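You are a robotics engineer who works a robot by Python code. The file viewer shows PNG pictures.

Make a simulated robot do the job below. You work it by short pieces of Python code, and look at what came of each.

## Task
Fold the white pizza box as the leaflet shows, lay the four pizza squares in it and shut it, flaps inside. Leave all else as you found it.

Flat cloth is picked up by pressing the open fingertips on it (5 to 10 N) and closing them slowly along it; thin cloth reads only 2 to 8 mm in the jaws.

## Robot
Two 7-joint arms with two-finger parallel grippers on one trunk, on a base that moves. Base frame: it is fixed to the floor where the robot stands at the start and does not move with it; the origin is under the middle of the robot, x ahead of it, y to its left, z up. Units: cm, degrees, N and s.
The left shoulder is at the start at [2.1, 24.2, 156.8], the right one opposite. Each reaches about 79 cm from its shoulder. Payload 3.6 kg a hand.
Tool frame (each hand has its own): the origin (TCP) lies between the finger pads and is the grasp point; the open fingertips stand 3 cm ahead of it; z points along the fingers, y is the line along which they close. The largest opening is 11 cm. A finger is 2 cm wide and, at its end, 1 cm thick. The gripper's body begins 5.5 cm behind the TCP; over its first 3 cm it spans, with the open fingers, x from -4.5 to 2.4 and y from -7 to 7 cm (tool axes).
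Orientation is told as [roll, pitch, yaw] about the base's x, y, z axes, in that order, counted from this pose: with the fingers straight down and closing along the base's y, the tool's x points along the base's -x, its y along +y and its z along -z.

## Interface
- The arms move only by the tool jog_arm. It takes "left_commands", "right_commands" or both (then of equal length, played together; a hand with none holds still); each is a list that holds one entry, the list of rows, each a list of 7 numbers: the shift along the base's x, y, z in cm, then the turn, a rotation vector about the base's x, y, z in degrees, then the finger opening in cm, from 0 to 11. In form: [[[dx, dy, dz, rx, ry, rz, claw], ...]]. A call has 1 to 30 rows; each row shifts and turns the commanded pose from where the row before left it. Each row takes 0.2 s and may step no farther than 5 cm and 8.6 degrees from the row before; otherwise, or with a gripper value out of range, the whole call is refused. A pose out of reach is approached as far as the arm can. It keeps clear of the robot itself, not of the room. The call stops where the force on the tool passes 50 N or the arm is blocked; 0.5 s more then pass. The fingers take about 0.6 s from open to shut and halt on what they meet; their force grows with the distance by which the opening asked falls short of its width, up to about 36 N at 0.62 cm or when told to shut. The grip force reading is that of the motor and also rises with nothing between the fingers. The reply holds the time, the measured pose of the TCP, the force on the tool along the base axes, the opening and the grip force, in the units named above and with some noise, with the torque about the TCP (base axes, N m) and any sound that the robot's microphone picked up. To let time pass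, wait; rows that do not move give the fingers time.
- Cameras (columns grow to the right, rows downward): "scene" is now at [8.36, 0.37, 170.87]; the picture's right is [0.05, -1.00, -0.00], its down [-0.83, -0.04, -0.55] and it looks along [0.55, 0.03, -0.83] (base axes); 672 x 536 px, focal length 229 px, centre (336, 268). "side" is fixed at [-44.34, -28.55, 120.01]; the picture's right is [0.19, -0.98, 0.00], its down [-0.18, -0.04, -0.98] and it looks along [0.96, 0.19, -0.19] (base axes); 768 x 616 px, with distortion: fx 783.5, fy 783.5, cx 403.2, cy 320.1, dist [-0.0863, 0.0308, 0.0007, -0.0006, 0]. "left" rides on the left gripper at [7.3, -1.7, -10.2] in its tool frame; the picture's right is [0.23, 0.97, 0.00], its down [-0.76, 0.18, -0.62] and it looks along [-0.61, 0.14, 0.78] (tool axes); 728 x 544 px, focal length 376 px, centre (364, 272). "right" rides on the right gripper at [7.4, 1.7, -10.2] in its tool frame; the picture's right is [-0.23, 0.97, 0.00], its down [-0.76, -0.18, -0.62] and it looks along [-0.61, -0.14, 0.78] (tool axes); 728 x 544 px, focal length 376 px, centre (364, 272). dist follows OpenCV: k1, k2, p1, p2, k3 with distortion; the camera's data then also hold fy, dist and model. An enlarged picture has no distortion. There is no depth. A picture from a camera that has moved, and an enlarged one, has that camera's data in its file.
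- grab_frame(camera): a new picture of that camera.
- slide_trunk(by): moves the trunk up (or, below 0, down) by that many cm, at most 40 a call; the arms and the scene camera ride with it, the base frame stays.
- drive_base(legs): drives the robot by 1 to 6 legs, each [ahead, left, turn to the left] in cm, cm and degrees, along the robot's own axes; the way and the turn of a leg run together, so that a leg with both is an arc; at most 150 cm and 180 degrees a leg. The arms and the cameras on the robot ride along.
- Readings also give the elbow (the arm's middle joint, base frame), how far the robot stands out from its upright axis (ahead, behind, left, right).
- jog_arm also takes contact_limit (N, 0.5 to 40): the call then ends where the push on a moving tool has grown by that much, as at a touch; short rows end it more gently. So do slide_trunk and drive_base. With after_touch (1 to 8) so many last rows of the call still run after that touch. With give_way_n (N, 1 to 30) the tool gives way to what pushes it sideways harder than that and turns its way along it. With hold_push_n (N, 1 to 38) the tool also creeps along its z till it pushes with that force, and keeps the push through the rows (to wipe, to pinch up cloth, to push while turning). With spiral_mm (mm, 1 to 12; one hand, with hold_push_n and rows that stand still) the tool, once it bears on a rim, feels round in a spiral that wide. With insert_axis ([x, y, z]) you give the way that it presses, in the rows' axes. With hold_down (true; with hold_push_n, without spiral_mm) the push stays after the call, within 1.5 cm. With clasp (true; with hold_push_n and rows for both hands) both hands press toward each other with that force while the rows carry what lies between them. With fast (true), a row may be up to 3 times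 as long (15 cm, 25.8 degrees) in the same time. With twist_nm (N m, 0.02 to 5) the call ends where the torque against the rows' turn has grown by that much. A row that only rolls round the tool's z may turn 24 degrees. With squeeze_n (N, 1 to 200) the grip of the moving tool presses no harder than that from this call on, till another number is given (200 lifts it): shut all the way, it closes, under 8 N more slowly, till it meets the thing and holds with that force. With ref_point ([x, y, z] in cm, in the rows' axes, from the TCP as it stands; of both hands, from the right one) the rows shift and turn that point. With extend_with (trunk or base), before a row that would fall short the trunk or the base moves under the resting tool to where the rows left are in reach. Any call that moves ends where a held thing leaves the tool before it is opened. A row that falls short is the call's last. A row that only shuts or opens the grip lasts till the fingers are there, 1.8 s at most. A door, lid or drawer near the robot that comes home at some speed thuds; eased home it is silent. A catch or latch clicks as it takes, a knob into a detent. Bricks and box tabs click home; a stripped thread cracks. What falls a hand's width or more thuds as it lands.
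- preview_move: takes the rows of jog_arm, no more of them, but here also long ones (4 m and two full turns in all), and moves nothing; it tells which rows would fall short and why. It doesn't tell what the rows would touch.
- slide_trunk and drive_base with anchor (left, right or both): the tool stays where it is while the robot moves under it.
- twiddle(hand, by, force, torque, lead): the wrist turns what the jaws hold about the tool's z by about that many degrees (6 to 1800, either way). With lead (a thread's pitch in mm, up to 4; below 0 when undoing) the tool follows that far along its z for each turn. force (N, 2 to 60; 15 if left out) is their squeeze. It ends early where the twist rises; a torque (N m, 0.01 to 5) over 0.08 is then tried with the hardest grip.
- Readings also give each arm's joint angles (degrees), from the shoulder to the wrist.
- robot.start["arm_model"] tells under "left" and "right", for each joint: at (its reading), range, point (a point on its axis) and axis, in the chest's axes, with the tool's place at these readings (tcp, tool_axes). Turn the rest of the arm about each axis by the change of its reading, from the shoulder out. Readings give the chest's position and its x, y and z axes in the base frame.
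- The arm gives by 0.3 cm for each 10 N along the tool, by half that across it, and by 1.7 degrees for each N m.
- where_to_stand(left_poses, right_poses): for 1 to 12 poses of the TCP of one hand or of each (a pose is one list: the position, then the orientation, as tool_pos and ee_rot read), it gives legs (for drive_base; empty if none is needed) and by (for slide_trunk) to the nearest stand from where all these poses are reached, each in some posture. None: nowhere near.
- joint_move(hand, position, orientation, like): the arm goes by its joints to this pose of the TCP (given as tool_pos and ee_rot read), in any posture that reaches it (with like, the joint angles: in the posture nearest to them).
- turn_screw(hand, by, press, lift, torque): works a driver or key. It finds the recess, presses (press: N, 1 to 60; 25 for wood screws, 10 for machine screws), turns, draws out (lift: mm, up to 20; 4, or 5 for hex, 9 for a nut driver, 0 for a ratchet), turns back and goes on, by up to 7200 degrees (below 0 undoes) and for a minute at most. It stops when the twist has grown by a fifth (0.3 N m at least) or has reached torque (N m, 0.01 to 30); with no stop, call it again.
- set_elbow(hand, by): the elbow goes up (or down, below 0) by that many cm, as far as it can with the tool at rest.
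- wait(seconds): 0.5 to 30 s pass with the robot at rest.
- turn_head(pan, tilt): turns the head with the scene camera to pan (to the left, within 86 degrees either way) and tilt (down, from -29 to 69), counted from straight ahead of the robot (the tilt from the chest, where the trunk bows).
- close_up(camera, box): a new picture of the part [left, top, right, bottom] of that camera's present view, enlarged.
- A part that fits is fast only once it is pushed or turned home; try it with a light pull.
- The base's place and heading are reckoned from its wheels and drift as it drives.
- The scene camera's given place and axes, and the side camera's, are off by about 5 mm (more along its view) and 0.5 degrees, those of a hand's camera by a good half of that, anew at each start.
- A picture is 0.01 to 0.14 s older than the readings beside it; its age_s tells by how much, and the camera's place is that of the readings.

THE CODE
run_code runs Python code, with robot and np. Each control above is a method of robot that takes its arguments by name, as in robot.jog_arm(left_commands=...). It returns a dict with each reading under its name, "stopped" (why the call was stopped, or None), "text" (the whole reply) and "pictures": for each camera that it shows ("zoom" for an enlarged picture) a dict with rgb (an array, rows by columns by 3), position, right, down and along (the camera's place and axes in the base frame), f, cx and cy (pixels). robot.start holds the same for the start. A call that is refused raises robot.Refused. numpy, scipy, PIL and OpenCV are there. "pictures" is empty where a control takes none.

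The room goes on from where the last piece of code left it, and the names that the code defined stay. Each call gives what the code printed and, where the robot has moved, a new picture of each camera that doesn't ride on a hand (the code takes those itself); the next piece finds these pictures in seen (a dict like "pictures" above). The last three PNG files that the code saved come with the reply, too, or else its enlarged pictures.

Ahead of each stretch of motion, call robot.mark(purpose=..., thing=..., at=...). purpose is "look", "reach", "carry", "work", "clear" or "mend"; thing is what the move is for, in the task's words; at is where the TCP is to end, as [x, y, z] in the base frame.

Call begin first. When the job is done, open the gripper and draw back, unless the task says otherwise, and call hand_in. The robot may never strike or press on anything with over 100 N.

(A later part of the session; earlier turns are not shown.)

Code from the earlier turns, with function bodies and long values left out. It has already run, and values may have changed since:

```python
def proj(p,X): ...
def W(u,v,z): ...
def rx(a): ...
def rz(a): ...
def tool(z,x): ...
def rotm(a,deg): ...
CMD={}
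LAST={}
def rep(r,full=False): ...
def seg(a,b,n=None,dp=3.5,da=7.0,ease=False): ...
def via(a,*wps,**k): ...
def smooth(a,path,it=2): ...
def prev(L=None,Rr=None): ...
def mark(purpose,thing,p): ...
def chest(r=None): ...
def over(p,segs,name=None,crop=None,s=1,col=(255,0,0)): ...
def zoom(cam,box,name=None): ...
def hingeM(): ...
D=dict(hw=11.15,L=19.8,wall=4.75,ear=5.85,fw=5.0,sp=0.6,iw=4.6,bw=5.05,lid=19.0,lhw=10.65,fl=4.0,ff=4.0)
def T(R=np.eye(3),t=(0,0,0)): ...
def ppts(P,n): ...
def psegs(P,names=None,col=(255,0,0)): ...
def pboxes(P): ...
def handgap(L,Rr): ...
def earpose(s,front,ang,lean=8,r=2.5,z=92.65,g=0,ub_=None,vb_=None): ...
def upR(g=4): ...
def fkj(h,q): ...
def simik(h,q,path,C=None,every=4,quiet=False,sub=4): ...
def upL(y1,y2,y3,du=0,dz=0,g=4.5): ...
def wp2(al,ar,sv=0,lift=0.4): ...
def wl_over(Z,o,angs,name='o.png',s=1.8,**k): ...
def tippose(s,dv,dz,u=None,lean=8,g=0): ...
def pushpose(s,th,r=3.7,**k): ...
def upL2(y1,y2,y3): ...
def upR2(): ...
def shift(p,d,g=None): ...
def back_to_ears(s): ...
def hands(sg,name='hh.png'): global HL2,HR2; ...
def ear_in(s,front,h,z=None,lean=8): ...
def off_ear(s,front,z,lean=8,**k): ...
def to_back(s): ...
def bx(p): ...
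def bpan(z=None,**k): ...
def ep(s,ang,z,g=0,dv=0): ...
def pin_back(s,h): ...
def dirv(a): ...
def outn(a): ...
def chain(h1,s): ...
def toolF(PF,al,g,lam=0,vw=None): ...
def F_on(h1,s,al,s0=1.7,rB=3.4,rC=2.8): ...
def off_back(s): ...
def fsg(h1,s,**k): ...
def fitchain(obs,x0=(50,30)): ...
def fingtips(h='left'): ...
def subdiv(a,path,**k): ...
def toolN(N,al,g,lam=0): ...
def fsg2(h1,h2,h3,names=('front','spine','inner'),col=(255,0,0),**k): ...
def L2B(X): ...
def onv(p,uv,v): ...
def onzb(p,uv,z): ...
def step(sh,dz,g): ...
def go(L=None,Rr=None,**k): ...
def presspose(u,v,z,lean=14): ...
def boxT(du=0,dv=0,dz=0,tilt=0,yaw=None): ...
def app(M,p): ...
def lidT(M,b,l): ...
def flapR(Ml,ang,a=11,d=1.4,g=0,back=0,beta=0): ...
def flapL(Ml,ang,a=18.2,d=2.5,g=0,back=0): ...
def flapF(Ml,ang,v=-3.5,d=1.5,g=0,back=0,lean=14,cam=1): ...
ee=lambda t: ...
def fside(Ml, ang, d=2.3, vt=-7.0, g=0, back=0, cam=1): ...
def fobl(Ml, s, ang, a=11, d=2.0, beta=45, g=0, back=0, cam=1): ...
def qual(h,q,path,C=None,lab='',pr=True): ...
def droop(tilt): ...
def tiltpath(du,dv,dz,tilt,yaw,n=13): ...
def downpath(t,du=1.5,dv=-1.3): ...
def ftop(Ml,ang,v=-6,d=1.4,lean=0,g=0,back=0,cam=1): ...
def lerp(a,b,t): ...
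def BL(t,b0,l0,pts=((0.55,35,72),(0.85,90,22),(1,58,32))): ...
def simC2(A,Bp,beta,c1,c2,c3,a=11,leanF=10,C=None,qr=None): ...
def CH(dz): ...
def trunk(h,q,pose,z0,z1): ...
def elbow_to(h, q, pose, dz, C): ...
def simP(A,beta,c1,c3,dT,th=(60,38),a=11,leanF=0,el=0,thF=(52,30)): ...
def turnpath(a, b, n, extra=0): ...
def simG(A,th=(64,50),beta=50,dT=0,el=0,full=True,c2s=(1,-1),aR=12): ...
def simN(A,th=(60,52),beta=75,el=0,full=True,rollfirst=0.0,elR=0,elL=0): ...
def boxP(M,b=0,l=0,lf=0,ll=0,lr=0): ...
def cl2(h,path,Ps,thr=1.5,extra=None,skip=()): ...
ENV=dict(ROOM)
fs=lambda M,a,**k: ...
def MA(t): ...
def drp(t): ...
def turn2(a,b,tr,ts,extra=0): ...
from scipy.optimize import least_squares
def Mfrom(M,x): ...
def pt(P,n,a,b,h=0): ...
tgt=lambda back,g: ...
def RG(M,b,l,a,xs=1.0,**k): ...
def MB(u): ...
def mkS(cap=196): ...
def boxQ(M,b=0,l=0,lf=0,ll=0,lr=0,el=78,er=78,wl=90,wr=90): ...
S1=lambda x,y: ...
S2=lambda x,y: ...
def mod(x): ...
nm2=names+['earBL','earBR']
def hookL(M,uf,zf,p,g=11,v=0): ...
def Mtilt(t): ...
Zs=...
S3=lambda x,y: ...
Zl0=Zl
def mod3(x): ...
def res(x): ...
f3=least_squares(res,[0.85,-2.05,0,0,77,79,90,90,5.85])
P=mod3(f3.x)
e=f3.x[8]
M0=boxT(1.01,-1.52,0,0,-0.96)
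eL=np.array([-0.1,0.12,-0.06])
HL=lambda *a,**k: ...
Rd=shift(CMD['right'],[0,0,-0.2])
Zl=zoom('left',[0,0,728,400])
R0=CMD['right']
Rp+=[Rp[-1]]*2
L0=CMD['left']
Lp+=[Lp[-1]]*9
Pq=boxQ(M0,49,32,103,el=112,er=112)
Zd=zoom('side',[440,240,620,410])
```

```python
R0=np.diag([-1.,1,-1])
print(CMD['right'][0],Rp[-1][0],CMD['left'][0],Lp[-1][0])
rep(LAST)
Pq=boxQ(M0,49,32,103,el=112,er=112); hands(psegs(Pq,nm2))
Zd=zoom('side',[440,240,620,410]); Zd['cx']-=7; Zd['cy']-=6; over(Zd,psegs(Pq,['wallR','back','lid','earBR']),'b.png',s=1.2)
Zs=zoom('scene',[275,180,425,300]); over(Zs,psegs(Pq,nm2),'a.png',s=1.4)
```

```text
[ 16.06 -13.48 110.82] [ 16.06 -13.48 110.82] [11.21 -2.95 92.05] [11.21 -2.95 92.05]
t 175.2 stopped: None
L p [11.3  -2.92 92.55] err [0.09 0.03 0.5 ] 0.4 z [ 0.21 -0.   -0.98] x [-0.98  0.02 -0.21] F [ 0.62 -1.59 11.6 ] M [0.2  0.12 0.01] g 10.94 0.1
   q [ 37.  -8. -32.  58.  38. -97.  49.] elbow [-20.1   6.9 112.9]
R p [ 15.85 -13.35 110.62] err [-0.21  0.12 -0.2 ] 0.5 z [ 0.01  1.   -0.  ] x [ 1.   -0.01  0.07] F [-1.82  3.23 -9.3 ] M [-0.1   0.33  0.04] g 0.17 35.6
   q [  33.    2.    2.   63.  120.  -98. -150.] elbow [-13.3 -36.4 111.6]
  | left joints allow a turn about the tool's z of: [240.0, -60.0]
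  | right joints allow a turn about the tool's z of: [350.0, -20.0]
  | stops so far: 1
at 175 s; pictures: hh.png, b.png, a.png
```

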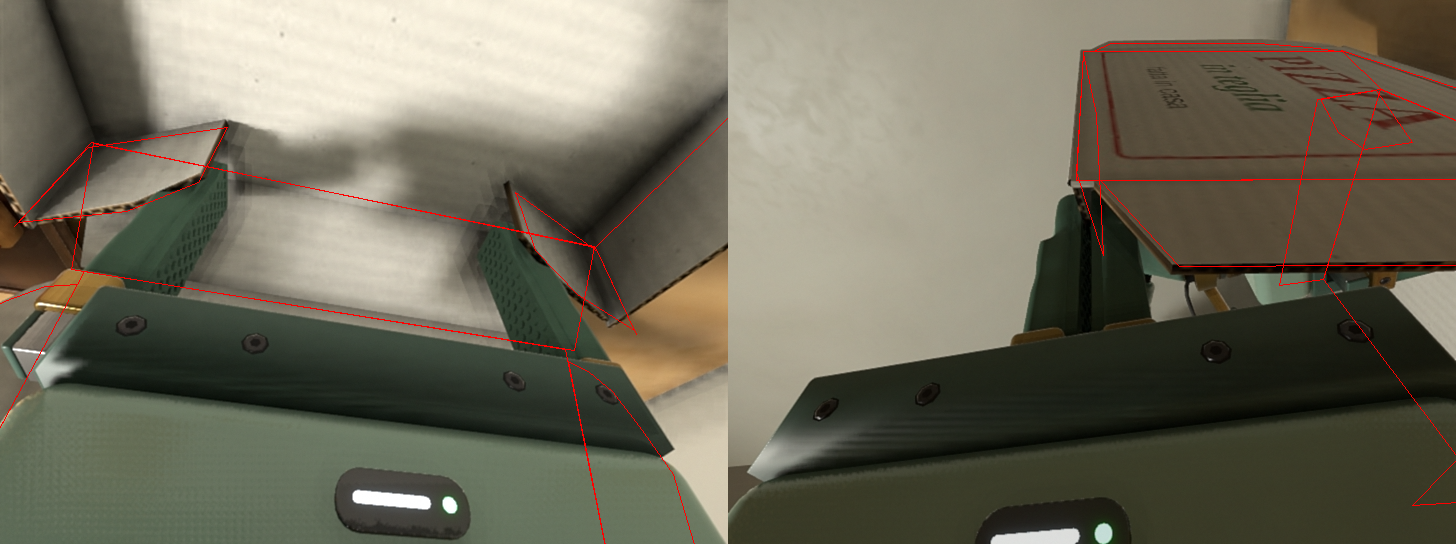

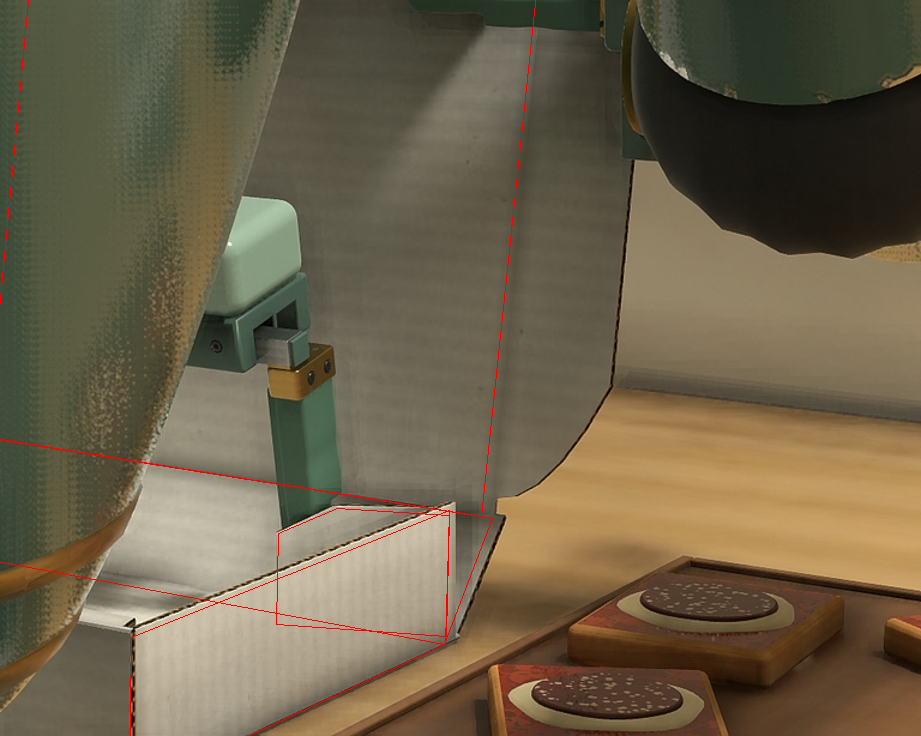

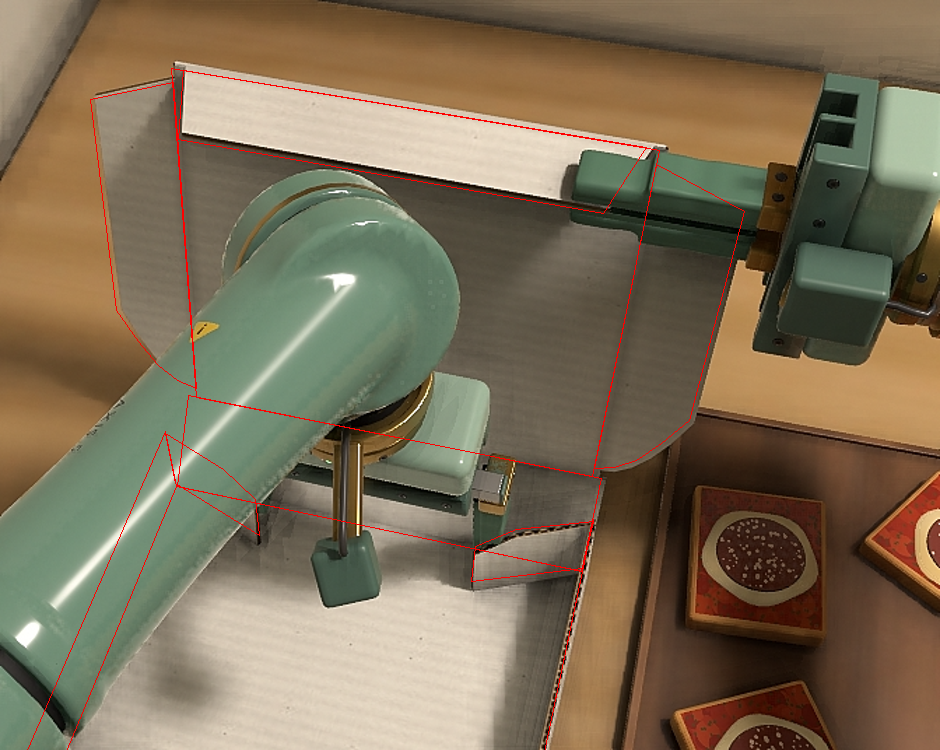

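```python
Rc0=[CMD['right'][0].copy(),CMD['right'][1].copy(),0]
piv=(M0@[D['L'],0,0,1])[:3]; av=M0[:3,1]; au=M0[:3,0]
def rel(pose,dang,dr,dflap):
    # move the pinched crease by dang about the back crease and dr outward; roll the flap by dflap
    cr=pose[0]+3*pose[1][:,0]; d=cr-piv; vv=av*(d@av); d=d-vv; d=d*(1+dr/np.linalg.norm(d))
    Rn=rotm(av,-dflap)@pose[1]; return [piv+vv+rotm(av,-dang)@d-3*Rn[:,0],Rn,0]
Lp=[HL(-1.8,0.55,12,g=10.2),HL(-1.9,0.1,13,g=9.0),HL(-2.05,-0.3,14,g=7.6),HL(-2.2,-0.35,16,g=6.2)]+[HL(-2.2,-0.35,p,g=6.2) for p in (19,22,25,28,31,33.5,35.5,37)]
Lp+=[Lp[-1]]*5
tt=np.interp(np.arange(1,18),[0,4,6,14,16,17],[0,0,0.1,0.92,1,1])
Rp=[rel(Rc0,29*t,0.1*t,7*t) for t in tt]
Pseq=[boxQ(M0,47+31*t,35-3*t,102-21*t,el=90,er=90) for t in tt]
cl2('left',Lp,Pseq,1.6,ENV,skip=('base','table','earBL','earBR')); handgap(Lp,Rp)
qual('left',LAST['left_joint angles'],Lp); qual('right',LAST['right_joint angles'],Rp); print(Rp[-1][0],fs(lidT(M0,78,32),81)[0],Rc0[0],fs(lidT(M0,47,35),102)[0])
prev(Lp,Rp)
```

```text
left near {('f+', 'back'): (0.02, 2), ('f-', 'back'): (0.02, 2), ('cam', 'spine'): (1.09, 16), ('cam', 'inner'): (1.09, 11), ('cam', 'front'): (1.54, 16)}
hand gap (3.05, 15, 'wrist', 'f+')
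 l 17 min [ 23  -8 -42  56  15 -95  49] max [ 37   3 -33  77  37 -69  53] end [ 23   3 -42  77  15 -69  53] bend 59 79 reach 55.6 elb [-27  11 108] vmax 11 zmin 108
 r 17 min [  11    0    0   61  116  -99 -151] max [  34    2    2   96  120  -96 -146] end [  11    0    0   96  116  -96 -147] bend 80 82 reach 54.6 elb [-24 -37 106] vmax -36 zmin 106
[  4.13 -13.28 110.93] [  3.94 -12.91 110.32] [ 16.06 -13.48 110.82] [ 15.43 -13.1  110.4 ]
preview: 17 every row is in reach
at 175 s; pictures: scene, side
```

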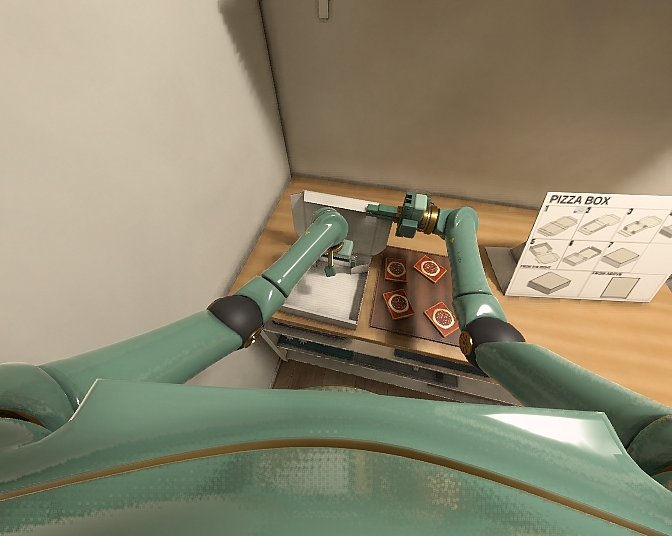

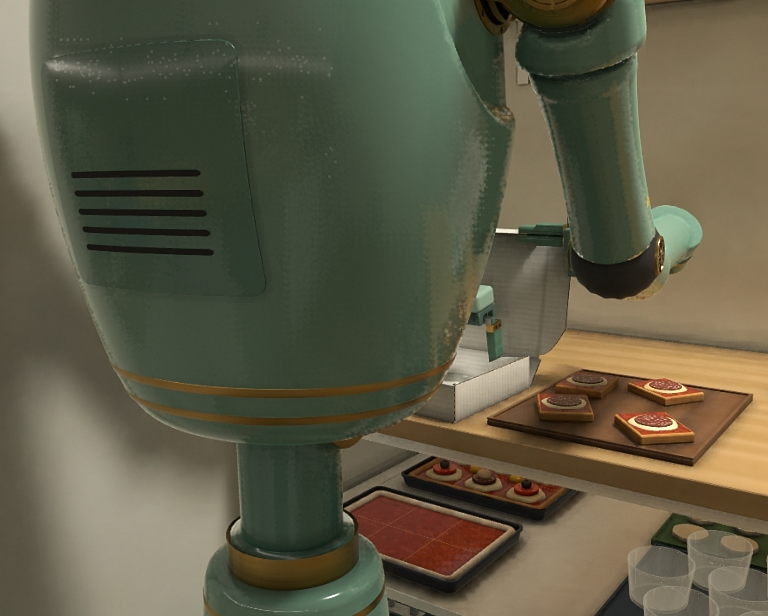

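```python
Lp=[HL(-1.8,0.7,12,g=9.8),HL(-1.9,0.35,13,g=8.3),HL(-2.05,0.0,14,g=6.8),HL(-2.2,-0.3,16,g=6.8)]+[HL(-2.2,-0.33,p,g=6.8) for p in (19,22,25,28,31,33.5,35.5,37)]
Lp+=[Lp[-1]]*9
tt=np.interp(np.arange(1,22),[0,4,6,14,16,21],[0,0,0.1,0.92,1,1])
Rp=[rel(Rc0,29*t,0.0*t,7*t) for t in tt]
mark('work','pizza box: raise the back wall',Rp[-1][0])
r=go(Lp,Rp)
Pq=boxQ(M0,76,34,81,el=90,er=90); hands(psegs(Pq,nm2))
Zd=zoom('side',[400,240,580,430]); Zd['cx']-=7; Zd['cy']-=6; over(Zd,psegs(Pq,['wallR','back','lid','earBR']),'b.png',s=1.2)
Zs=zoom('scene',[255,205,415,345]); over(Zs,psegs(Pq,nm2),'a.png',s=1.4)
```

```text
t 179.8 stopped: None
L p [ 9.43 -2.9  91.53] err [0.03 0.01 0.7 ] 0.8 z [ 0.61 -0.02 -0.8 ] x [-0.8   0.   -0.61] F [-2.17  2.08 14.6 ] M [-0.38 -0.08 -0.01] g 6.79 0.0
   q [ 22.   4. -42.  79.  16. -70.  54.] elbow [-27.4  11.2 108.2]
R p [  4.02 -13.45 110.83] err [-0.13 -0.18 -0.01] 1.3 z [ 0.03  1.   -0.01] x [ 0.98 -0.02  0.19] F [ 2.83 -1.12 -9.1 ] M [-0.34  0.27 -0.49] g 0.18 36.1
   q [  10.    0.    0.   97.  115.  -94. -147.] elbow [-24.5 -37.2 106.3]
  | left joints allow a turn about the tool's z of: [310.0, -40.0]
  | right joints allow a turn about the tool's z of: [360.0, -20.0]
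  | stops so far: 1
at 180 s; pictures: scene, side, hh.png, b.png, a.png
```

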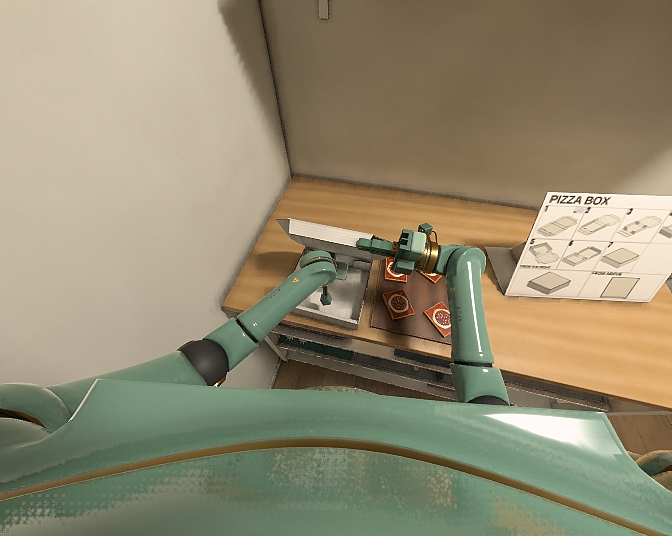

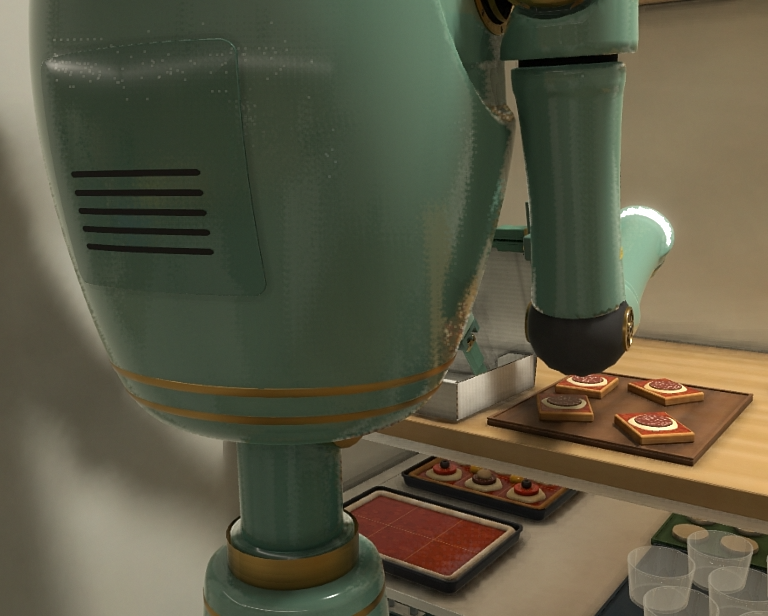

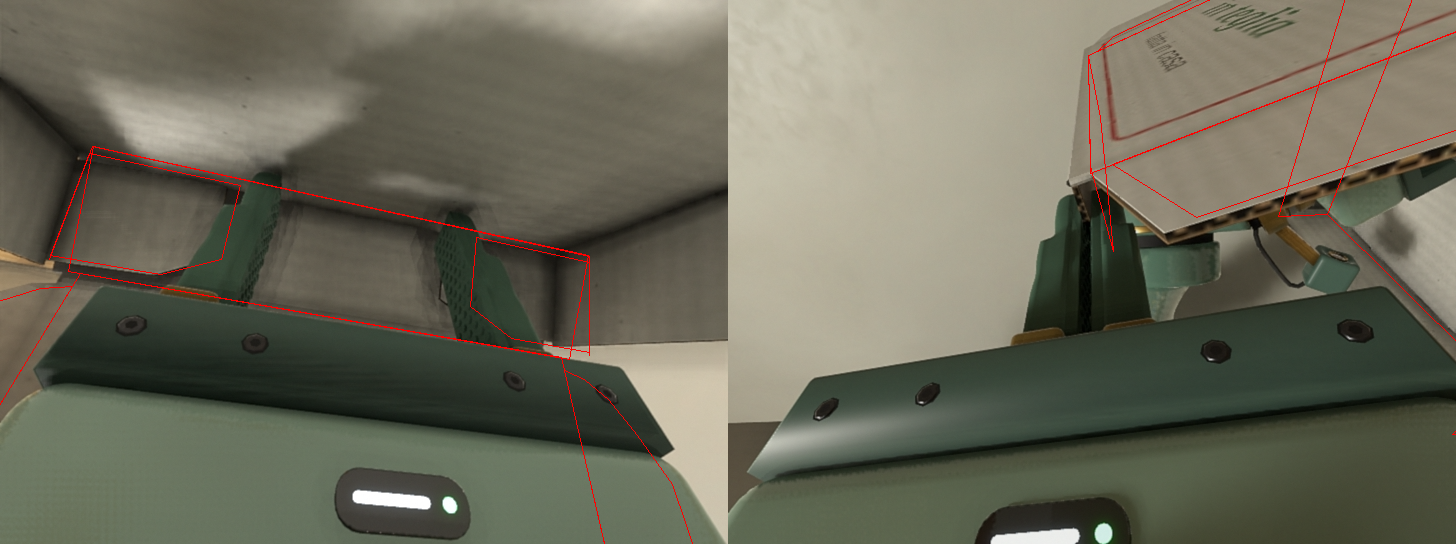

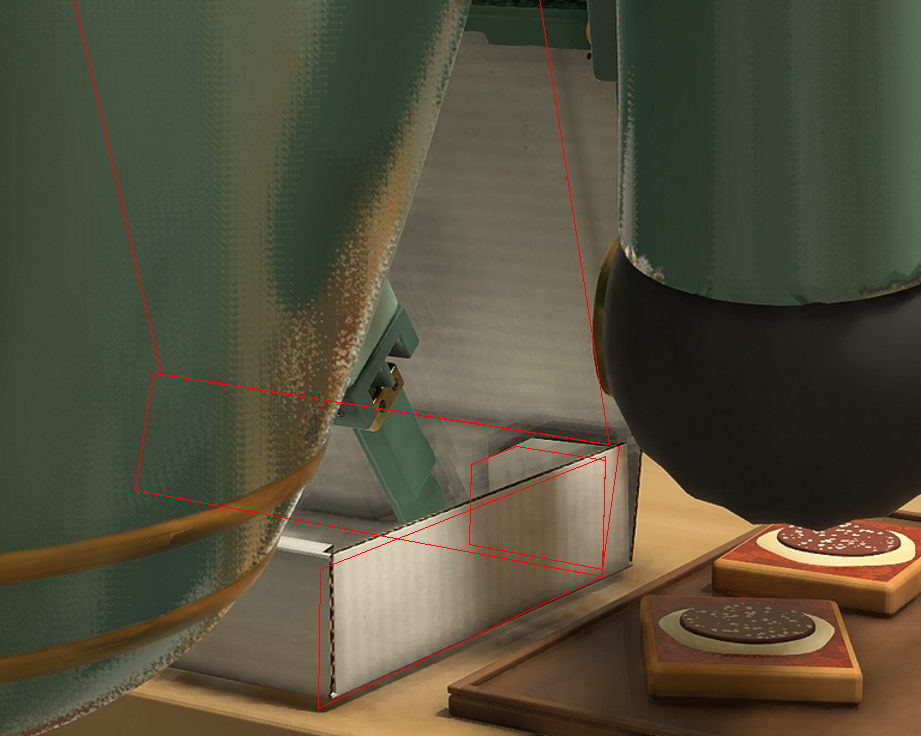

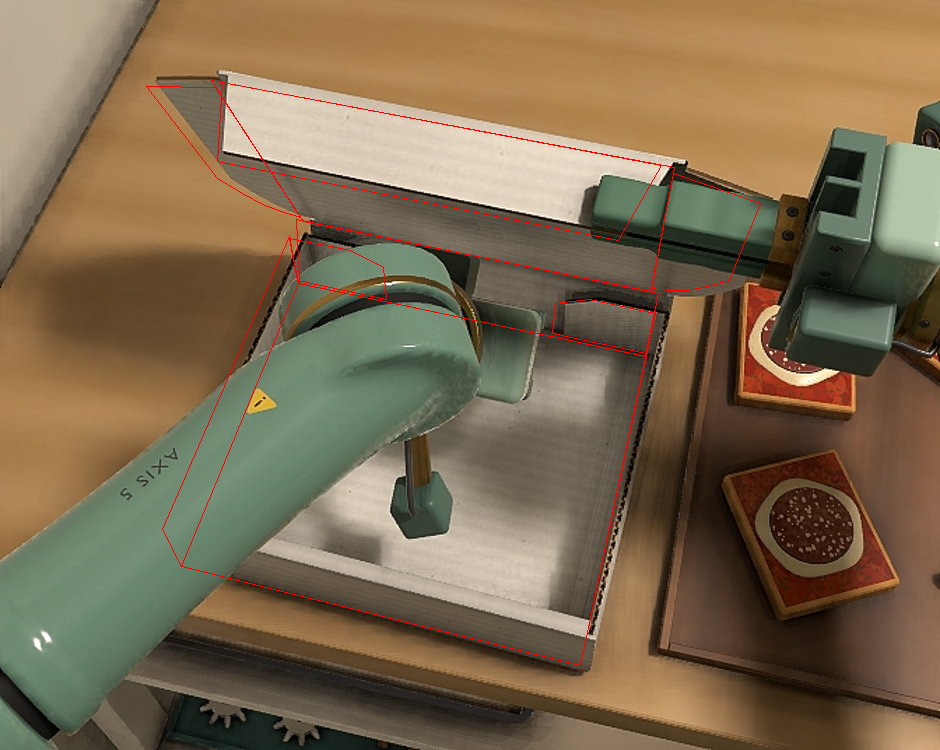

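```python
def qual2(h,q,path,lab='',C=None):
    o=simik(h,q,path,C=C,quiet=True); E=np.array([x[1] for x in o]); q_=qual(h,q,path,C=C,lab=lab)
    print('        elbow-body min %.1f'%np.hypot(E[:,0]+39.2,E[:,1]+15.2).min()); return q_
M1=boxT(1.15,-2.3,0,0,-1.2); th=(60,50); Ml=lidT(M1,*th)
def pathToL(beta,aL=15.0,dL=3.0,g=3.5,Ml=Ml):
    L_=CMD['left']; p0=fobl(Ml,1,0,aL,dL,beta,back=4.2,cam=-1,g=g)
    P=smooth(L_,via(L_,(L_[0]-4*L_[1][:,2],None,None,2),(L_[0]-8.5*L_[1][:,2]+[-1.5,2.5,0],None,None,3),(p0[0]+[-8.0,-3.5,-7],None,None,4),(p0[0]+[-5.5,0,-1.5],None,None,3),(p0[0],None,None,3)),1)
    Rs=[L_[1]]*2+[x[1] for x in seg(L_,p0,n=13)]
    return [[p[0],R,np.interp(i,[1,12],[6.8,g])] for i,(p,R) in enumerate(zip(P,Rs))]
qL=np.array(LAST['left_joint angles'])
for beta in (90,78):
  Lp=pathToL(beta); cl2('left',Lp,[boxQ(M1,60,50,81,el=90,er=90)]*30,1.5,ENV,skip=('base','table'))
  for el in (0,-1,-1.6,-2):
    q=elbow_to('left',qL,CMD['left'],el,chest()); print('== beta',beta,'el',el,q.round(),(chest()[1]@fkj('left',q)[2][3]+chest()[0]).round(1))
    q=qual2('left',q,Lp+[fobl(Ml,1,0,15,3,beta,cam=-1)],lab='to')
    q=qual2('left',q,[fobl(Ml,1,x,15,3,beta,cam=-1) for x in np.linspace(0,92,13)],lab='fold')
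```

```text
left near {('cam', 'front'): (1.43, 0), ('cam', 'spine'): (1.02, 0), ('cam', 'inner'): (0.95, 0), ('f+', 'flapL'): (1.08, 13)}
== beta 90 el 0 [ 22.   4. -42.  79.  16. -70.  54.] [-27.6  11.2 108.4]
to l 16 min [  18    4  -42   84   17 -129  -19] max [ 49  32 -37 121  87 -74  55] end [  45   24  -40   97   77 -120  -19] bend 63 102 reach 48.7 elb [-21  23 117] vmax 27 zmin 108
        elbow-body min 28.7
fold l 13 min [  35   15  -40   97   73 -132  -19] max [  45   24  -32  104   77 -120   76] end [  35   15  -32  104   73 -132   76] bend 97 104 reach 44.2 elb [-23  19 113] vmax 23 zmin 113
        elbow-body min 37.7
== beta 90 el -1 [ 16.  -7. -26.  77.   7. -67.  37.] [-29.7   5.7 107.6]
to l 16 min [   8   -7  -26   84    8 -152  -27] max [ 38   9 -14 121  81 -72  37] end [  36    9  -21   97   68 -134  -27] bend 61 114 reach 48.7 elb [-22  16 113] vmax 16 zmin 106
        elbow-body min 21.6
fold l 13 min [  26  -15  -21   97   43 -141  -27] max [  36    9   -4  104   68 -134   46] end [  26  -15   -4  104   43 -139   46] bend 105 109 reach 44.2 elb [-24   4 111] vmax 16 zmin 110
        elbow-body min 24.1
== beta 90 el -1.6 [ 16.  -7. -26.  77.   7. -67.  37.] [-29.7   5.7 107.6]
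to l 16 min [   8   -7  -26   84    8 -152  -27] max [ 38   9 -14 121  81 -72  37] end [  36    9  -21   97   68 -134  -27] bend 61 114 reach 48.7 elb [-22  16 113] vmax 16 zmin 106
        elbow-body min 21.6
fold l 13 min [  26  -15  -21   97   43 -141  -27] max [  36    9   -4  104   68 -134   46] end [  26  -15   -4  104   43 -139   46] bend 105 109 reach 44.2 elb [-24   4 111] vmax 16 zmin 110
        elbow-body min 24.1
== beta 90 el -2 [ 16.  -7. -26.  77.   7. -67.  37.] [-29.7   5.7 107.6]
to l 16 min [   8   -7  -26   84    8 -152  -27] max [ 38   9 -14 121  81 -72  37] end [  36    9  -21   97   68 -134  -27] bend 61 114 reach 48.7 elb [-22  16 113] vmax 16 zmin 106
        elbow-body min 21.6
fold l 13 min [  26  -15  -21   97   43 -141  -27] max [  36    9   -4  104   68 -134   46] end [  26  -15   -4  104   43 -139   46] bend 105 109 reach 44.2 elb [-24   4 111] vmax 16 zmin 110
        elbow-body min 24.1
left near {('cam', 'front'): (1.43, 0), ('cam', 'spine'): (1.02, 0), ('cam', 'inner'): (0.95, 0), ('f+', 'flapL'): (0.98, 13)}
== beta 78 el 0 [ 22.   4. -42.  79.  16. -70.  54.] [-27.6  11.2 108.4]
to l 16 min [  18    4  -43   84   17 -110  -30] max [ 50  41 -38 121  93 -74  55] end [  47   31  -41   95   86 -105  -30] bend 63 90 reach 48.7 elb [-22  27 119] vmax 31 zmin 108
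        elbow-body min 28.7
fold l 13 min [  30   21  -41   95   57 -114  -30] max [  47   32  -35  112   86 -101   69] end [  30   21  -35  112   57 -114   69] bend 84 93 reach 44.9 elb [-26  21 112] vmax 27 zmin 112
        elbow-body min 38.5
== beta 78 el -1 [ 16.  -7. -26.  77.   7. -67.  37.] [-29.7   5.7 107.6]
to l 16 min [   8   -7  -27   84    8 -131  -33] max [ 40  24 -17 121  90 -72  37] end [  38   17  -22   95   80 -123  -33] bend 61 103 reach 48.7 elb [-22  20 114] vmax 23 zmin 106
        elbow-body min 21.6
fold l 13 min [  19   -2  -22   95   41 -123  -33] max [  38   17  -14  112   80 -119   47] end [  19   -2  -14  112   41 -121   47] bend 96 98 reach 44.9 elb [-28   9 108] vmax 20 zmin 108
        elbow-body min 26.7
== beta 78 el -1.6 [ 16.  -7. -26.  77.   7. -67.  37.] [-29.7   5.7 107.6]
to l 16 min [   8   -7  -27   84    8 -131  -33] max [ 40  24 -17 121  90 -72  37] end [  38   17  -22   95   80 -123  -33] bend 61 103 reach 48.7 elb [-22  20 114] vmax 23 zmin 106
        elbow-body min 21.6
fold l 13 min [  19   -2  -22   95   41 -123  -33] max [  38   17  -14  112   80 -119   47] end [  19   -2  -14  112   41 -121   47] bend 96 98 reach 44.9 elb [-28   9 108] vmax 20 zmin 108
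        elbow-body min 26.7
== beta 78 el -2 [ 16.  -7. -26.  77.   7. -67.  37.] [-29.7   5.7 107.6]
to l 16 min [   8   -7  -27   84    8 -131  -33] max [ 40  24 -17 121  90 -72  37] end [  38   17  -22   95   80 -123  -33] bend 61 103 reach 48.7 elb [-22  20 114] vmax 23 zmin 106
        elbow-body min 21.6
fold l 13 min [  19   -2  -22   95   41 -123  -33] max [  38   17  -14  112   80 -119   47] end [  19   -2  -14  112   41 -121   47] bend 96 98 reach 44.9 elb [-28   9 108] vmax 20 zmin 108
        elbow-body min 26.7
at 180 s; pictures: none, as the robot has not moved
```

```python
mark('work','pizza box: hold the back wall crease',CMD['right'][0])
r=robot.wait(seconds=1.5); rep(r)
Rc1=[CMD['right'][0].copy(),CMD['right'][1].copy(),0]
Rp=[rel(Rc1,-4.5*t,-1.25*t,-2*t) for t in (0.25,0.5,0.75,1)]; Rp+=[Rp[-1]]*2
Lp=[HL(-2.2,z,37,g=6.8) for z in (-0.25,-0.15,-0.05,0.05,0.05,0.05)]
mark('work','pizza box: ease the lid hinges',Rp[-1][0])
r=go(Lp,Rp)
Pq=boxQ(M1,58,52,81,el=90,er=90); hands(psegs(Pq,nm2))
Zd=zoom('side',[400,240,580,430]); Zd['cx']-=7; Zd['cy']-=6; over(Zd,psegs(Pq,['wallR','back','lid','earBR']),'b.png',s=1.2)
Zs=zoom('scene',[255,205,415,345]); over(Zs,psegs(Pq,nm2),'a.png',s=1.4)
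```

```text
t 181.3 stopped: None
L p [ 9.43 -2.9  91.53] err [0.03 0.01 0.7 ] 0.8 z [ 0.61 -0.02 -0.8 ] x [-0.8   0.   -0.61] F [-2.71  2.05 14.7 ] M [-0.39 -0.1  -0.05] g 6.79 0.1
   q [ 22.   4. -42.  79.  16. -70.  54.] elbow [-27.4  11.2 108.2]
R p [  4.02 -13.45 110.83] err [-0.13 -0.18 -0.01] 1.3 z [ 0.03  1.   -0.01] x [ 0.98 -0.02  0.19] F [ 1.66 -2.87 -8.6 ] M [-0.34  0.27 -0.47] g 0.18 35.7
   q [  10.    0.    0.   97.  115.  -94. -147.] elbow [-24.5 -37.2 106.3]
  | stops so far: 1
t 182.6 stopped: None
L p [ 9.28 -2.75 91.42] err [-0.12  0.17  0.21] 0.4 z [ 0.6  -0.01 -0.8 ] x [-0.8   0.01 -0.6 ] F [0.72 3.2  6.5 ] M [-0.15 -0.09  0.03] g 6.79 0.1
   q [ 22.   4. -42.  79.  16. -71.  54.] elbow [-27.4  11.2 108.2]
R p [  5.94 -13.59 110.31] err [-0.22 -0.28  0.27] 1.2 z [ 0.02  1.   -0.  ] x [ 0.98 -0.02  0.18] F [ 1.11 -4.78 -0.1 ] M [-0.35  0.06 -0.31] g 0.17 36.2
   q [  13.    1.    0.   92.  116.  -95. -148.] elbow [-22.8 -37.6 106.8]
  | left joints allow a turn about the tool's z of: [310.0, -40.0]
  | right joints allow a turn about the tool's z of: [360.0, -20.0]
  | stops so far: 1
at 183 s; pictures: scene, side, hh.png, b.png, a.png
```

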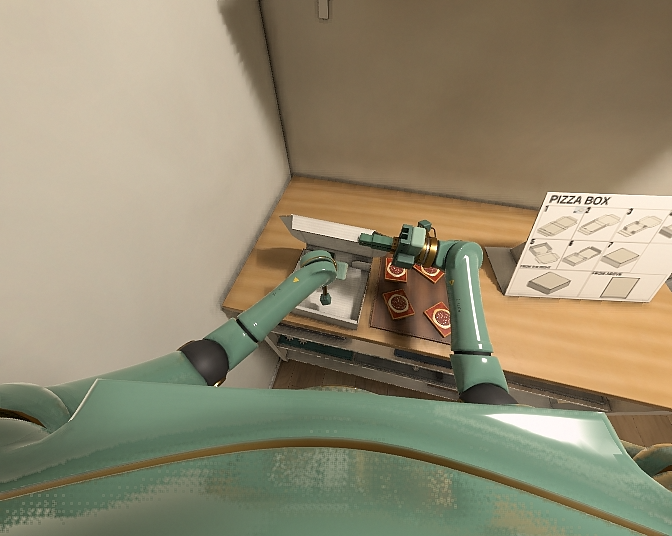

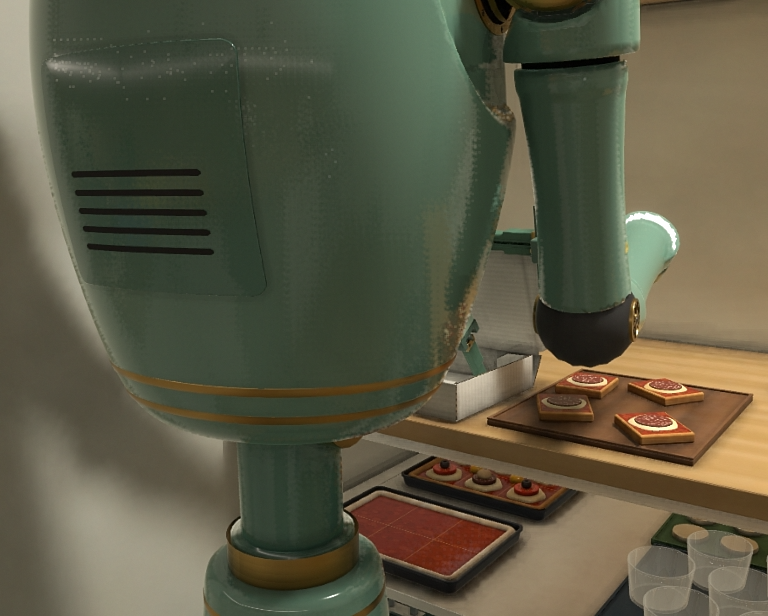

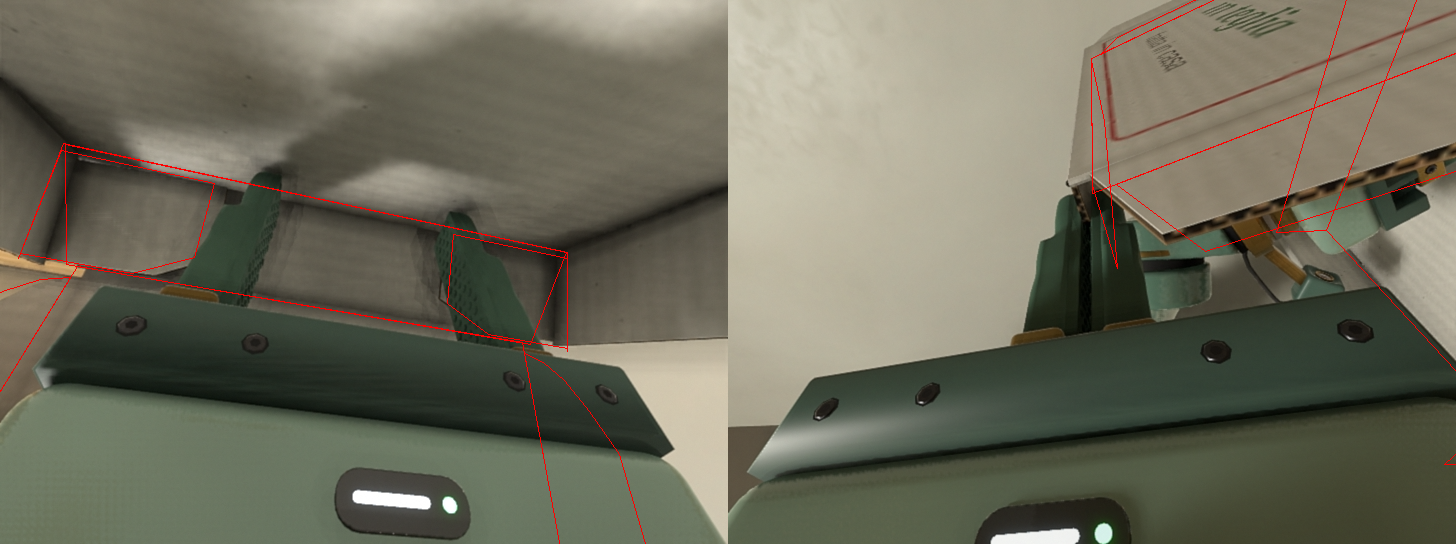

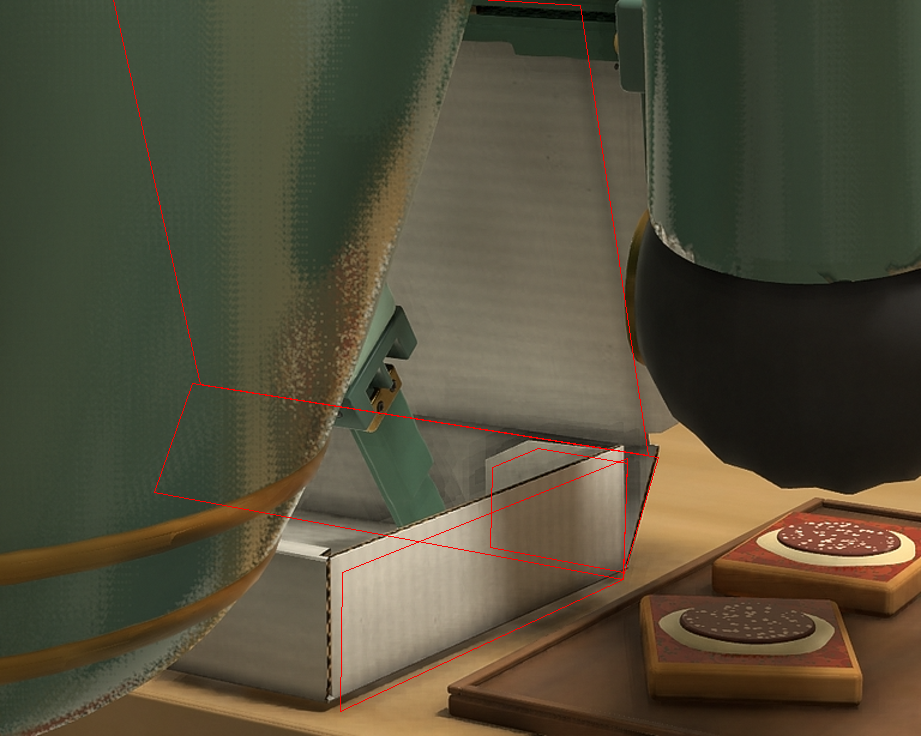

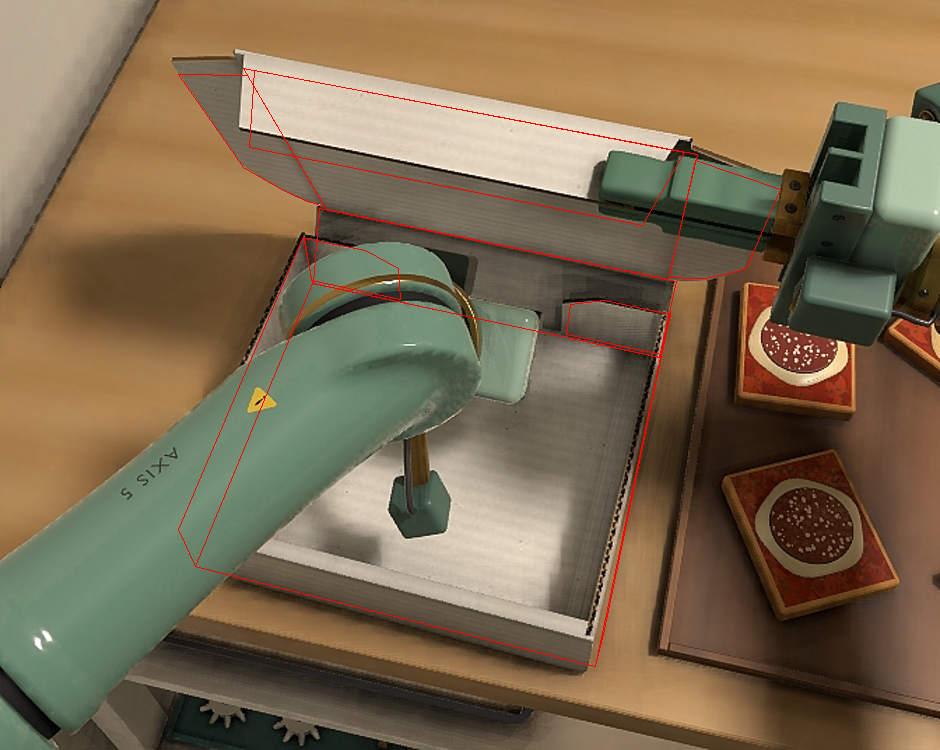

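```python
M1=boxT(1.15,-1.9,0.35,0,-1.0); th=(60,47.5); Ml=lidT(M1,*th); Pq=boxQ(M1,*th,81,el=90,er=90); M1g=boxT(1.15,-1.9,0,0,-1.0); Pq0=boxQ(M1g,*th,81,el=90,er=90)
def pathToL(beta=90,aL=15.0,dL=3.0,g=3.5):
    L_=CMD['left']; p0=fobl(Ml,1,0,aL,dL,beta,back=4.2,cam=-1,g=g)
    P=smooth(L_,via(L_,(L_[0]-3.5*L_[1][:,2],None,None,2),(L_[0]-7.5*L_[1][:,2]+[-0.3,3.0,0],None,None,3),(p0[0]+[-5.5,-2.0,-9],None,None,4),(p0[0]+[-5.2,0,-1.8],None,None,3),(p0[0],None,None,3)),1)
    Rs=[L_[1]]*3+[x[1] for x in seg(L_,p0,n=12)]
    return [[p[0],R,np.interp(i,[1,10],[6.8,g])] for i,(p,R) in enumerate(zip(P,Rs))]
Lp=pathToL(); cl2('left',Lp,[Pq]*30,1.5,ENV,skip=('base','table','front','spine','inner')); cl2('left',Lp,[Pq0]*30,1.3,ENV,skip=('base','table'))
qL=np.array(LAST['left_joint angles']); o=simik('left',qL,Lp,quiet=True)
for i,(q,e) in enumerate(o): print(i,Lp[i][0].round(1),q.round(),e.round(1))
def swivel(h,q,pose,vt):
    q=np.array(q,float); cc,RR=chest()
    for i in range(300):
        P,R,pts,J=fkj(h,q); n=np.linalg.svd(J)[2][-1]*0.5; de=(RR@(fkj(h,q+n)[2][3]-pts[3]))[1]; cur=(RR@pts[3]+cc)[1]
        if abs(cur-vt)<0.15: break
        q=q+n*np.sign(de*(vt-cur)); q=simik(h,q,[pose],quiet=True,sub=1)[-1][0]
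    return q
for ksp in (6,7):
  for vt in (12,10):
    q=swivel('left',o[ksp][0],Lp[ksp],vt); print('split',ksp,'elbow',(chest()[1]@fkj('left',q)[2][3]+chest()[0]).round(1))
    q=qual2('left',q,Lp[ksp+1:]+[fobl(Ml,1,0,15,3,90,cam=-1)],lab='to')
    q=qual2('left',q,[fobl(Ml,1,x,15,3,90,cam=-1) for x in np.linspace(0,90,13)],lab='fold')
```

```text
left near {('body', 'flapF'): (0.15, 7), ('f+', 'flapL'): (0.87, 13)}
left near {('cam', 'spine'): (1.24, 0), ('cam', 'inner'): (1.18, 0), ('body', 'flapF'): (0.32, 7), ('f+', 'flapL'): (1.2, 13)}
0 [ 8.3 -2.9 92.6] [ 21.   4. -42.  84.  17. -75.  54.] [-28.4  11.4 108. ]
1 [ 7.3 -2.6 93.9] [ 19.   5. -41.  89.  18. -78.  55.] [-29.3  11.7 107.7]
2 [ 6.4 -1.9 95.1] [ 18.   6. -40.  93.  20. -82.  55.] [-30.2  12.4 107.4]
3 [ 5.5 -0.9 96.1] [ 18.  10. -40.  98.  26. -85.  49.] [-30.3  14.2 107.7]
4 [ 4.7  0.4 97.4] [ 19.  13. -41. 102.  32. -89.  43.] [-30.3  16.1 108.1]
5 [ 4.2  2.2 99.1] [ 21.  17. -40. 105.  39. -94.  37.] [-30.   18.3 108.9]
6 [  3.9   4.3 101.1] [ 23.  21. -39. 109.  48. -99.  32.] [-29.5  20.5 109.9]
7 [  3.6   6.4 103. ] [  25.   25.  -38.  111.   56. -103.   27.] [-29.   22.7 111.1]
8 [  3.3   8.1 105.1] [  28.   28.  -37.  113.   63. -107.   22.] [-28.3  24.5 112.5]
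9 [  3.3   9.1 107.4] [  32.   30.  -37.  114.   71. -113.   18.] [-27.1  25.7 114. ]
10 [  3.4   9.8 109.8] [  37.   32.  -38.  114.   79. -119.   15.] [-25.7  26.6 115.6]
11 [  3.9  10.3 111.7] [  41.   32.  -39.  113.   85. -123.   12.] [-24.2  27.1 117.2]
12 [  5.3  10.5 112.8] [  45.   31.  -40.  109.   89. -126.    5.] [-22.5  26.8 118.3]
13 [  7.   10.5 113.4] [  49.   29.  -41.  104.   90. -128.   -2.] [-20.8  25.9 119.3]
14 [  8.7  10.5 114. ] [  52.   26.  -42.   98.   91. -130.  -10.] [-19.2  24.9 120.2]
split 6 elbow [-32.   12.  106.9]
to l 9 min [  15    7  -22   93   47 -152  -25] max [  42   12  -16  114   87 -112   10] end [  40    9  -22   93   72 -137  -25] bend 91 114 reach 45.5 elb [-20  17 114] vmax 18 zmin 107
        elbow-body min 29.9
fold l 13 min [  30  -12  -22   93   50 -147  -25] max [  40    9   -5  101   72 -137   52] end [  30  -12   -5  101   50 -146   52] bend 107 112 reach 45.5 elb [-23   5 111] vmax 17 zmin 111
        elbow-body min 26.3
split 6 elbow [-32.3  10.  106.6]
to l 9 min [  14    3  -18   93   45 -159  -27] max [  40    6  -11  114   84 -113    6] end [  38    6  -18   93   69 -139  -27] bend 92 116 reach 45.5 elb [-20  15 114] vmax 15 zmin 107
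        elbow-body min 27.8
fold l 13 min [  29  -17  -18   93   43 -146  -27] max [  38    6   -1  101   69 -139   45] end [  29  -17   -1  101   43 -144   45] bend 108 111 reach 45.5 elb [-23   3 112] vmax 15 zmin 111
        elbow-body min 24.6
split 7 elbow [-31.3  12.1 107. ]
to l 8 min [  17    6  -19   93   53 -158  -26] max [  41    7  -12  114   85 -121    5] end [  39    7  -19   93   70 -139  -26] bend 97 116 reach 45.5 elb [-20  15 114] vmax 15 zmin 108
        elbow-body min 29.8
fold l 13 min [  29  -15  -19   93   45 -146  -26] max [  39    7   -2  101   70 -139   47] end [  29  -15   -2  101   45 -144   47] bend 108 111 reach 45.5 elb [-23   4 112] vmax 15 zmin 111
        elbow-body min 25.0
split 7 elbow [-31.5  10.  106.9]
to l 8 min [  16   -2  -16   93   50 -164  -28] max [  39    5   -6  114   80 -122    0] end [  38    5  -16   93   67 -140  -28] bend 98 117 reach 45.5 elb [-20  14 113] vmax 14 zmin 107
        elbow-body min 27.7
fold l 13 min [  29  -18  -16   93   40 -146  -28] max [  38    5    1  101   67 -140   42] end [  29  -18    1  101   40 -143   42] bend 108 111 reach 45.5 elb [-23   2 112] vmax 14 zmin 111
        elbow-body min 24.0
at 183 s; pictures: none, as the robot has not moved
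```

```python
def pathToL2(beta=90,aL=15.0,dL=3.0,g=3.5,pit=0):
    L_=CMD['left']; p0=fobl(Ml,1,0,aL,dL,beta,back=3.6,cam=-1,g=g)
    P=smooth(L_,via(L_,(L_[0]-3.5*L_[1][:,2],None,None,2),(L_[0]-7.5*L_[1][:,2]+[-1.2,3.0,-0.5],None,None,3),(p0[0]+[-6.5,-1.0,-9],None,None,4),(p0[0]+[-5.2,0,-1.8],None,None,3),(p0[0],None,None,3)),1)
    Rs=[L_[1]]*3+[x[1] for x in seg(L_,p0,n=12)]
    Rs=[rotm([0,1,0],-pit*np.interp(i,[2,8,11,14],[0,1,1,0]))@R for i,R in enumerate(Rs)]
    return [[p[0],R,np.interp(i,[1,10],[6.8,g])] for i,(p,R) in enumerate(zip(P,Rs))]
cl2('left',pathToL2(),[Pq]*30,1.3,ENV,skip=('base','table','front','spine','inner'))
for dT in (8,12):
  q1=trunk('left',qL,CMD['left'],0,dT); C=CH(dT); print('=== trunk',dT,q1.round(),(C[1]@fkj('left',q1)[2][3]+C[0]).round(1))
  qr=trunk('right',LAST['right_joint angles'],CMD['right'],0,dT); print('   R',qr.round())
  for el in (0,-0.7,-1.2):
    q=elbow_to('left',q1,CMD['left'],el,C); print('  el',el,(C[1]@fkj('left',q)[2][3]+C[0]).round(1))
    q=qual2('left',q,pathToL2()+[fobl(Ml,1,0,15,3,90,cam=-1)],lab='to',C=C)
    q=qual2('left',q,[fobl(Ml,1,x,15,3,90,cam=-1) for x in np.linspace(0,90,13)],lab='fold',C=C)
print('=== push')
def tipL(P,pitch,lean,yaw=0,g=0):
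    z=rx(-lean)@np.array([np.sin(np.radians(pitch)),0,-np.cos(np.radians(pitch))]); R=rz(yaw)@tool(z,[-1,0,0]); return [np.array(P)-3*R[:,2],R,g]
def lidpt(Ml,s,v,n): return (Ml@[s,v,n,1])[:3]
L_=CMD['left']
for pit,ln in ((30,0),(30,8)):
    wp=[tipL(lidpt(Ml,12,12,6),pit,ln),tipL(lidpt(Ml,14,16.5,1),pit,ln),tipL(lidpt(Ml,14.5,15,-1.3),pit,ln),tipL(lidpt(Ml,14.5,15.3,1),pit,ln),tipL(lidpt(Ml,14.5,10.6,3.5),pit,ln)]
    qual2('left',qL,via(L_,(L_[0]-7*L_[1][:,2],None,None),*wp),lab='push')
```

```text
left near {('body', 'flapF'): (1.09, 7), ('f+', 'flapL'): (0.27, 13)}
=== trunk 8 [ 25.   0. -47.  57.   6. -50.  55.] [-25.9   9.7 117. ]
   R [  15.   -1.    3.   73.  119.  -98. -163.]
  el 0 [-25.9   9.7 117. ]
to l 16 min [  18    2  -56   65    8 -105  -26] max [ 51  37 -45 107  78 -56  55] end [ 49  28 -56  87  73 -99 -26] bend 47 87 reach 53.8 elb [-21  25 126] vmax 29 zmin 115
        elbow-body min 28.3
fold l 13 min [  38   22  -56   87   67 -109  -26] max [ 49  28 -45  94  73 -99  68] end [  38   22  -45   94   67 -109   68] bend 82 89 reach 47.6 elb [-23  22 122] vmax 25 zmin 122
        elbow-body min 40.7
  el -0.7 [-27.    7.9 116.4]
to l 16 min [  13   -2  -46   65    4 -112  -28] max [ 45  31 -36 107  75 -55  47] end [  44   24  -46   87   69 -105  -28] bend 46 92 reach 53.8 elb [-21  23 124] vmax 26 zmin 115
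        elbow-body min 25.7
fold l 13 min [  31   14  -46   87   60 -117  -28] max [  44   24  -32   94   69 -105   61] end [  31   14  -32   94   60 -117   61] bend 86 95 reach 47.6 elb [-24  18 119] vmax 23 zmin 119
        elbow-body min 36.2
  el -1.2 [-28.1   5.2 116.2]
to l 16 min [   8   -8  -34   65   -1 -121  -33] max [ 38  20 -24 107  70 -53  36] end [  38   17  -34   87   63 -112  -33] bend 45 97 reach 53.8 elb [-22  20 122] vmax 21 zmin 114
        elbow-body min 21.9
fold l 13 min [  25    0  -34   87   47 -122  -33] max [  38   17  -16   94   63 -112   48] end [  25    0  -16   94   47 -122   48] bend 91 98 reach 47.6 elb [-26  11 117] vmax 20 zmin 117
        elbow-body min 29.3
=== trunk 12 [ 29.  -4. -49.  40.  -0. -38.  57.] [-24.1   7.6 122. ]
   R [  17.   -2.    5.   62.  119. -100. -172.]
  el 0 [-24.1   7.6 122. ]
to l 16 min [ 19  -1 -63  51   2 -95 -28] max [ 51  38 -47 102  74 -44  57] end [ 50  28 -63  82  69 -89 -28] bend 38 79 reach 56.6 elb [-21  25 130] vmax 29 zmin 120
        elbow-body min 27.6
fold l 13 min [ 38  23 -63  82  62 -99 -28] max [ 50  28 -50  89  69 -89  64] end [ 38  23 -50  89  62 -99  64] bend 74 82 reach 49.2 elb [-24  22 126] vmax 25 zmin 126
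        elbow-body min 40.7
  el -0.7 [-25.3   5.4 121.5]
to l 16 min [  11   -7  -45   51   -5 -106  -34] max [ 40  28 -30 102  68 -42  42] end [ 40  21 -45  82  62 -98 -34] bend 36 87 reach 56.6 elb [-22  22 127] vmax 24 zmin 118
        elbow-body min 23.7
fold l 13 min [  26    8  -45   82   49 -109  -34] max [ 40  21 -27  89  62 -98  51] end [  26    8  -27   89   49 -109   51] bend 81 89 reach 49.2 elb [-26  15 122] vmax 22 zmin 122
        elbow-body min 33.0
  el -1.2 [-25.6   4.5 121.5]
to l 16 min [   9  -10  -38   51   -7 -110  -37] max [ 37  23 -24 102  65 -41  36] end [  37   18  -38   82   59 -101  -37] bend 35 90 reach 56.6 elb [-23  20 125] vmax 22 zmin 118
        elbow-body min 22.0
fold l 13 min [  24    2  -38   82   43 -111  -37] max [  37   18  -19   89   59 -101   44] end [  24    2  -19   89   43 -111   44] bend 84 91 reach 49.2 elb [-27  12 121] vmax 20 zmin 121
        elbow-body min 29.9
=== push
push l 14 min [  16    5  -41   89   18 -123   49] max [ 32  12 -16 112  55 -79  57] end [  24    7  -21  111   51 -123   57] bend 66 99 reach 47.0 elb [-27  14 109] vmax 17 zmin 107
        elbow-body min 28.0
push l 14 min [  16    5  -41   89   18 -118   50] max [ 33  16 -15 111  63 -79  59] end [  24   12  -20  111   60 -118   59] bend 66 95 reach 47.0 elb [-27  17 110] vmax 19 zmin 107
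        elbow-body min 28.0
at 183 s; pictures: none, as the robot has not moved
```

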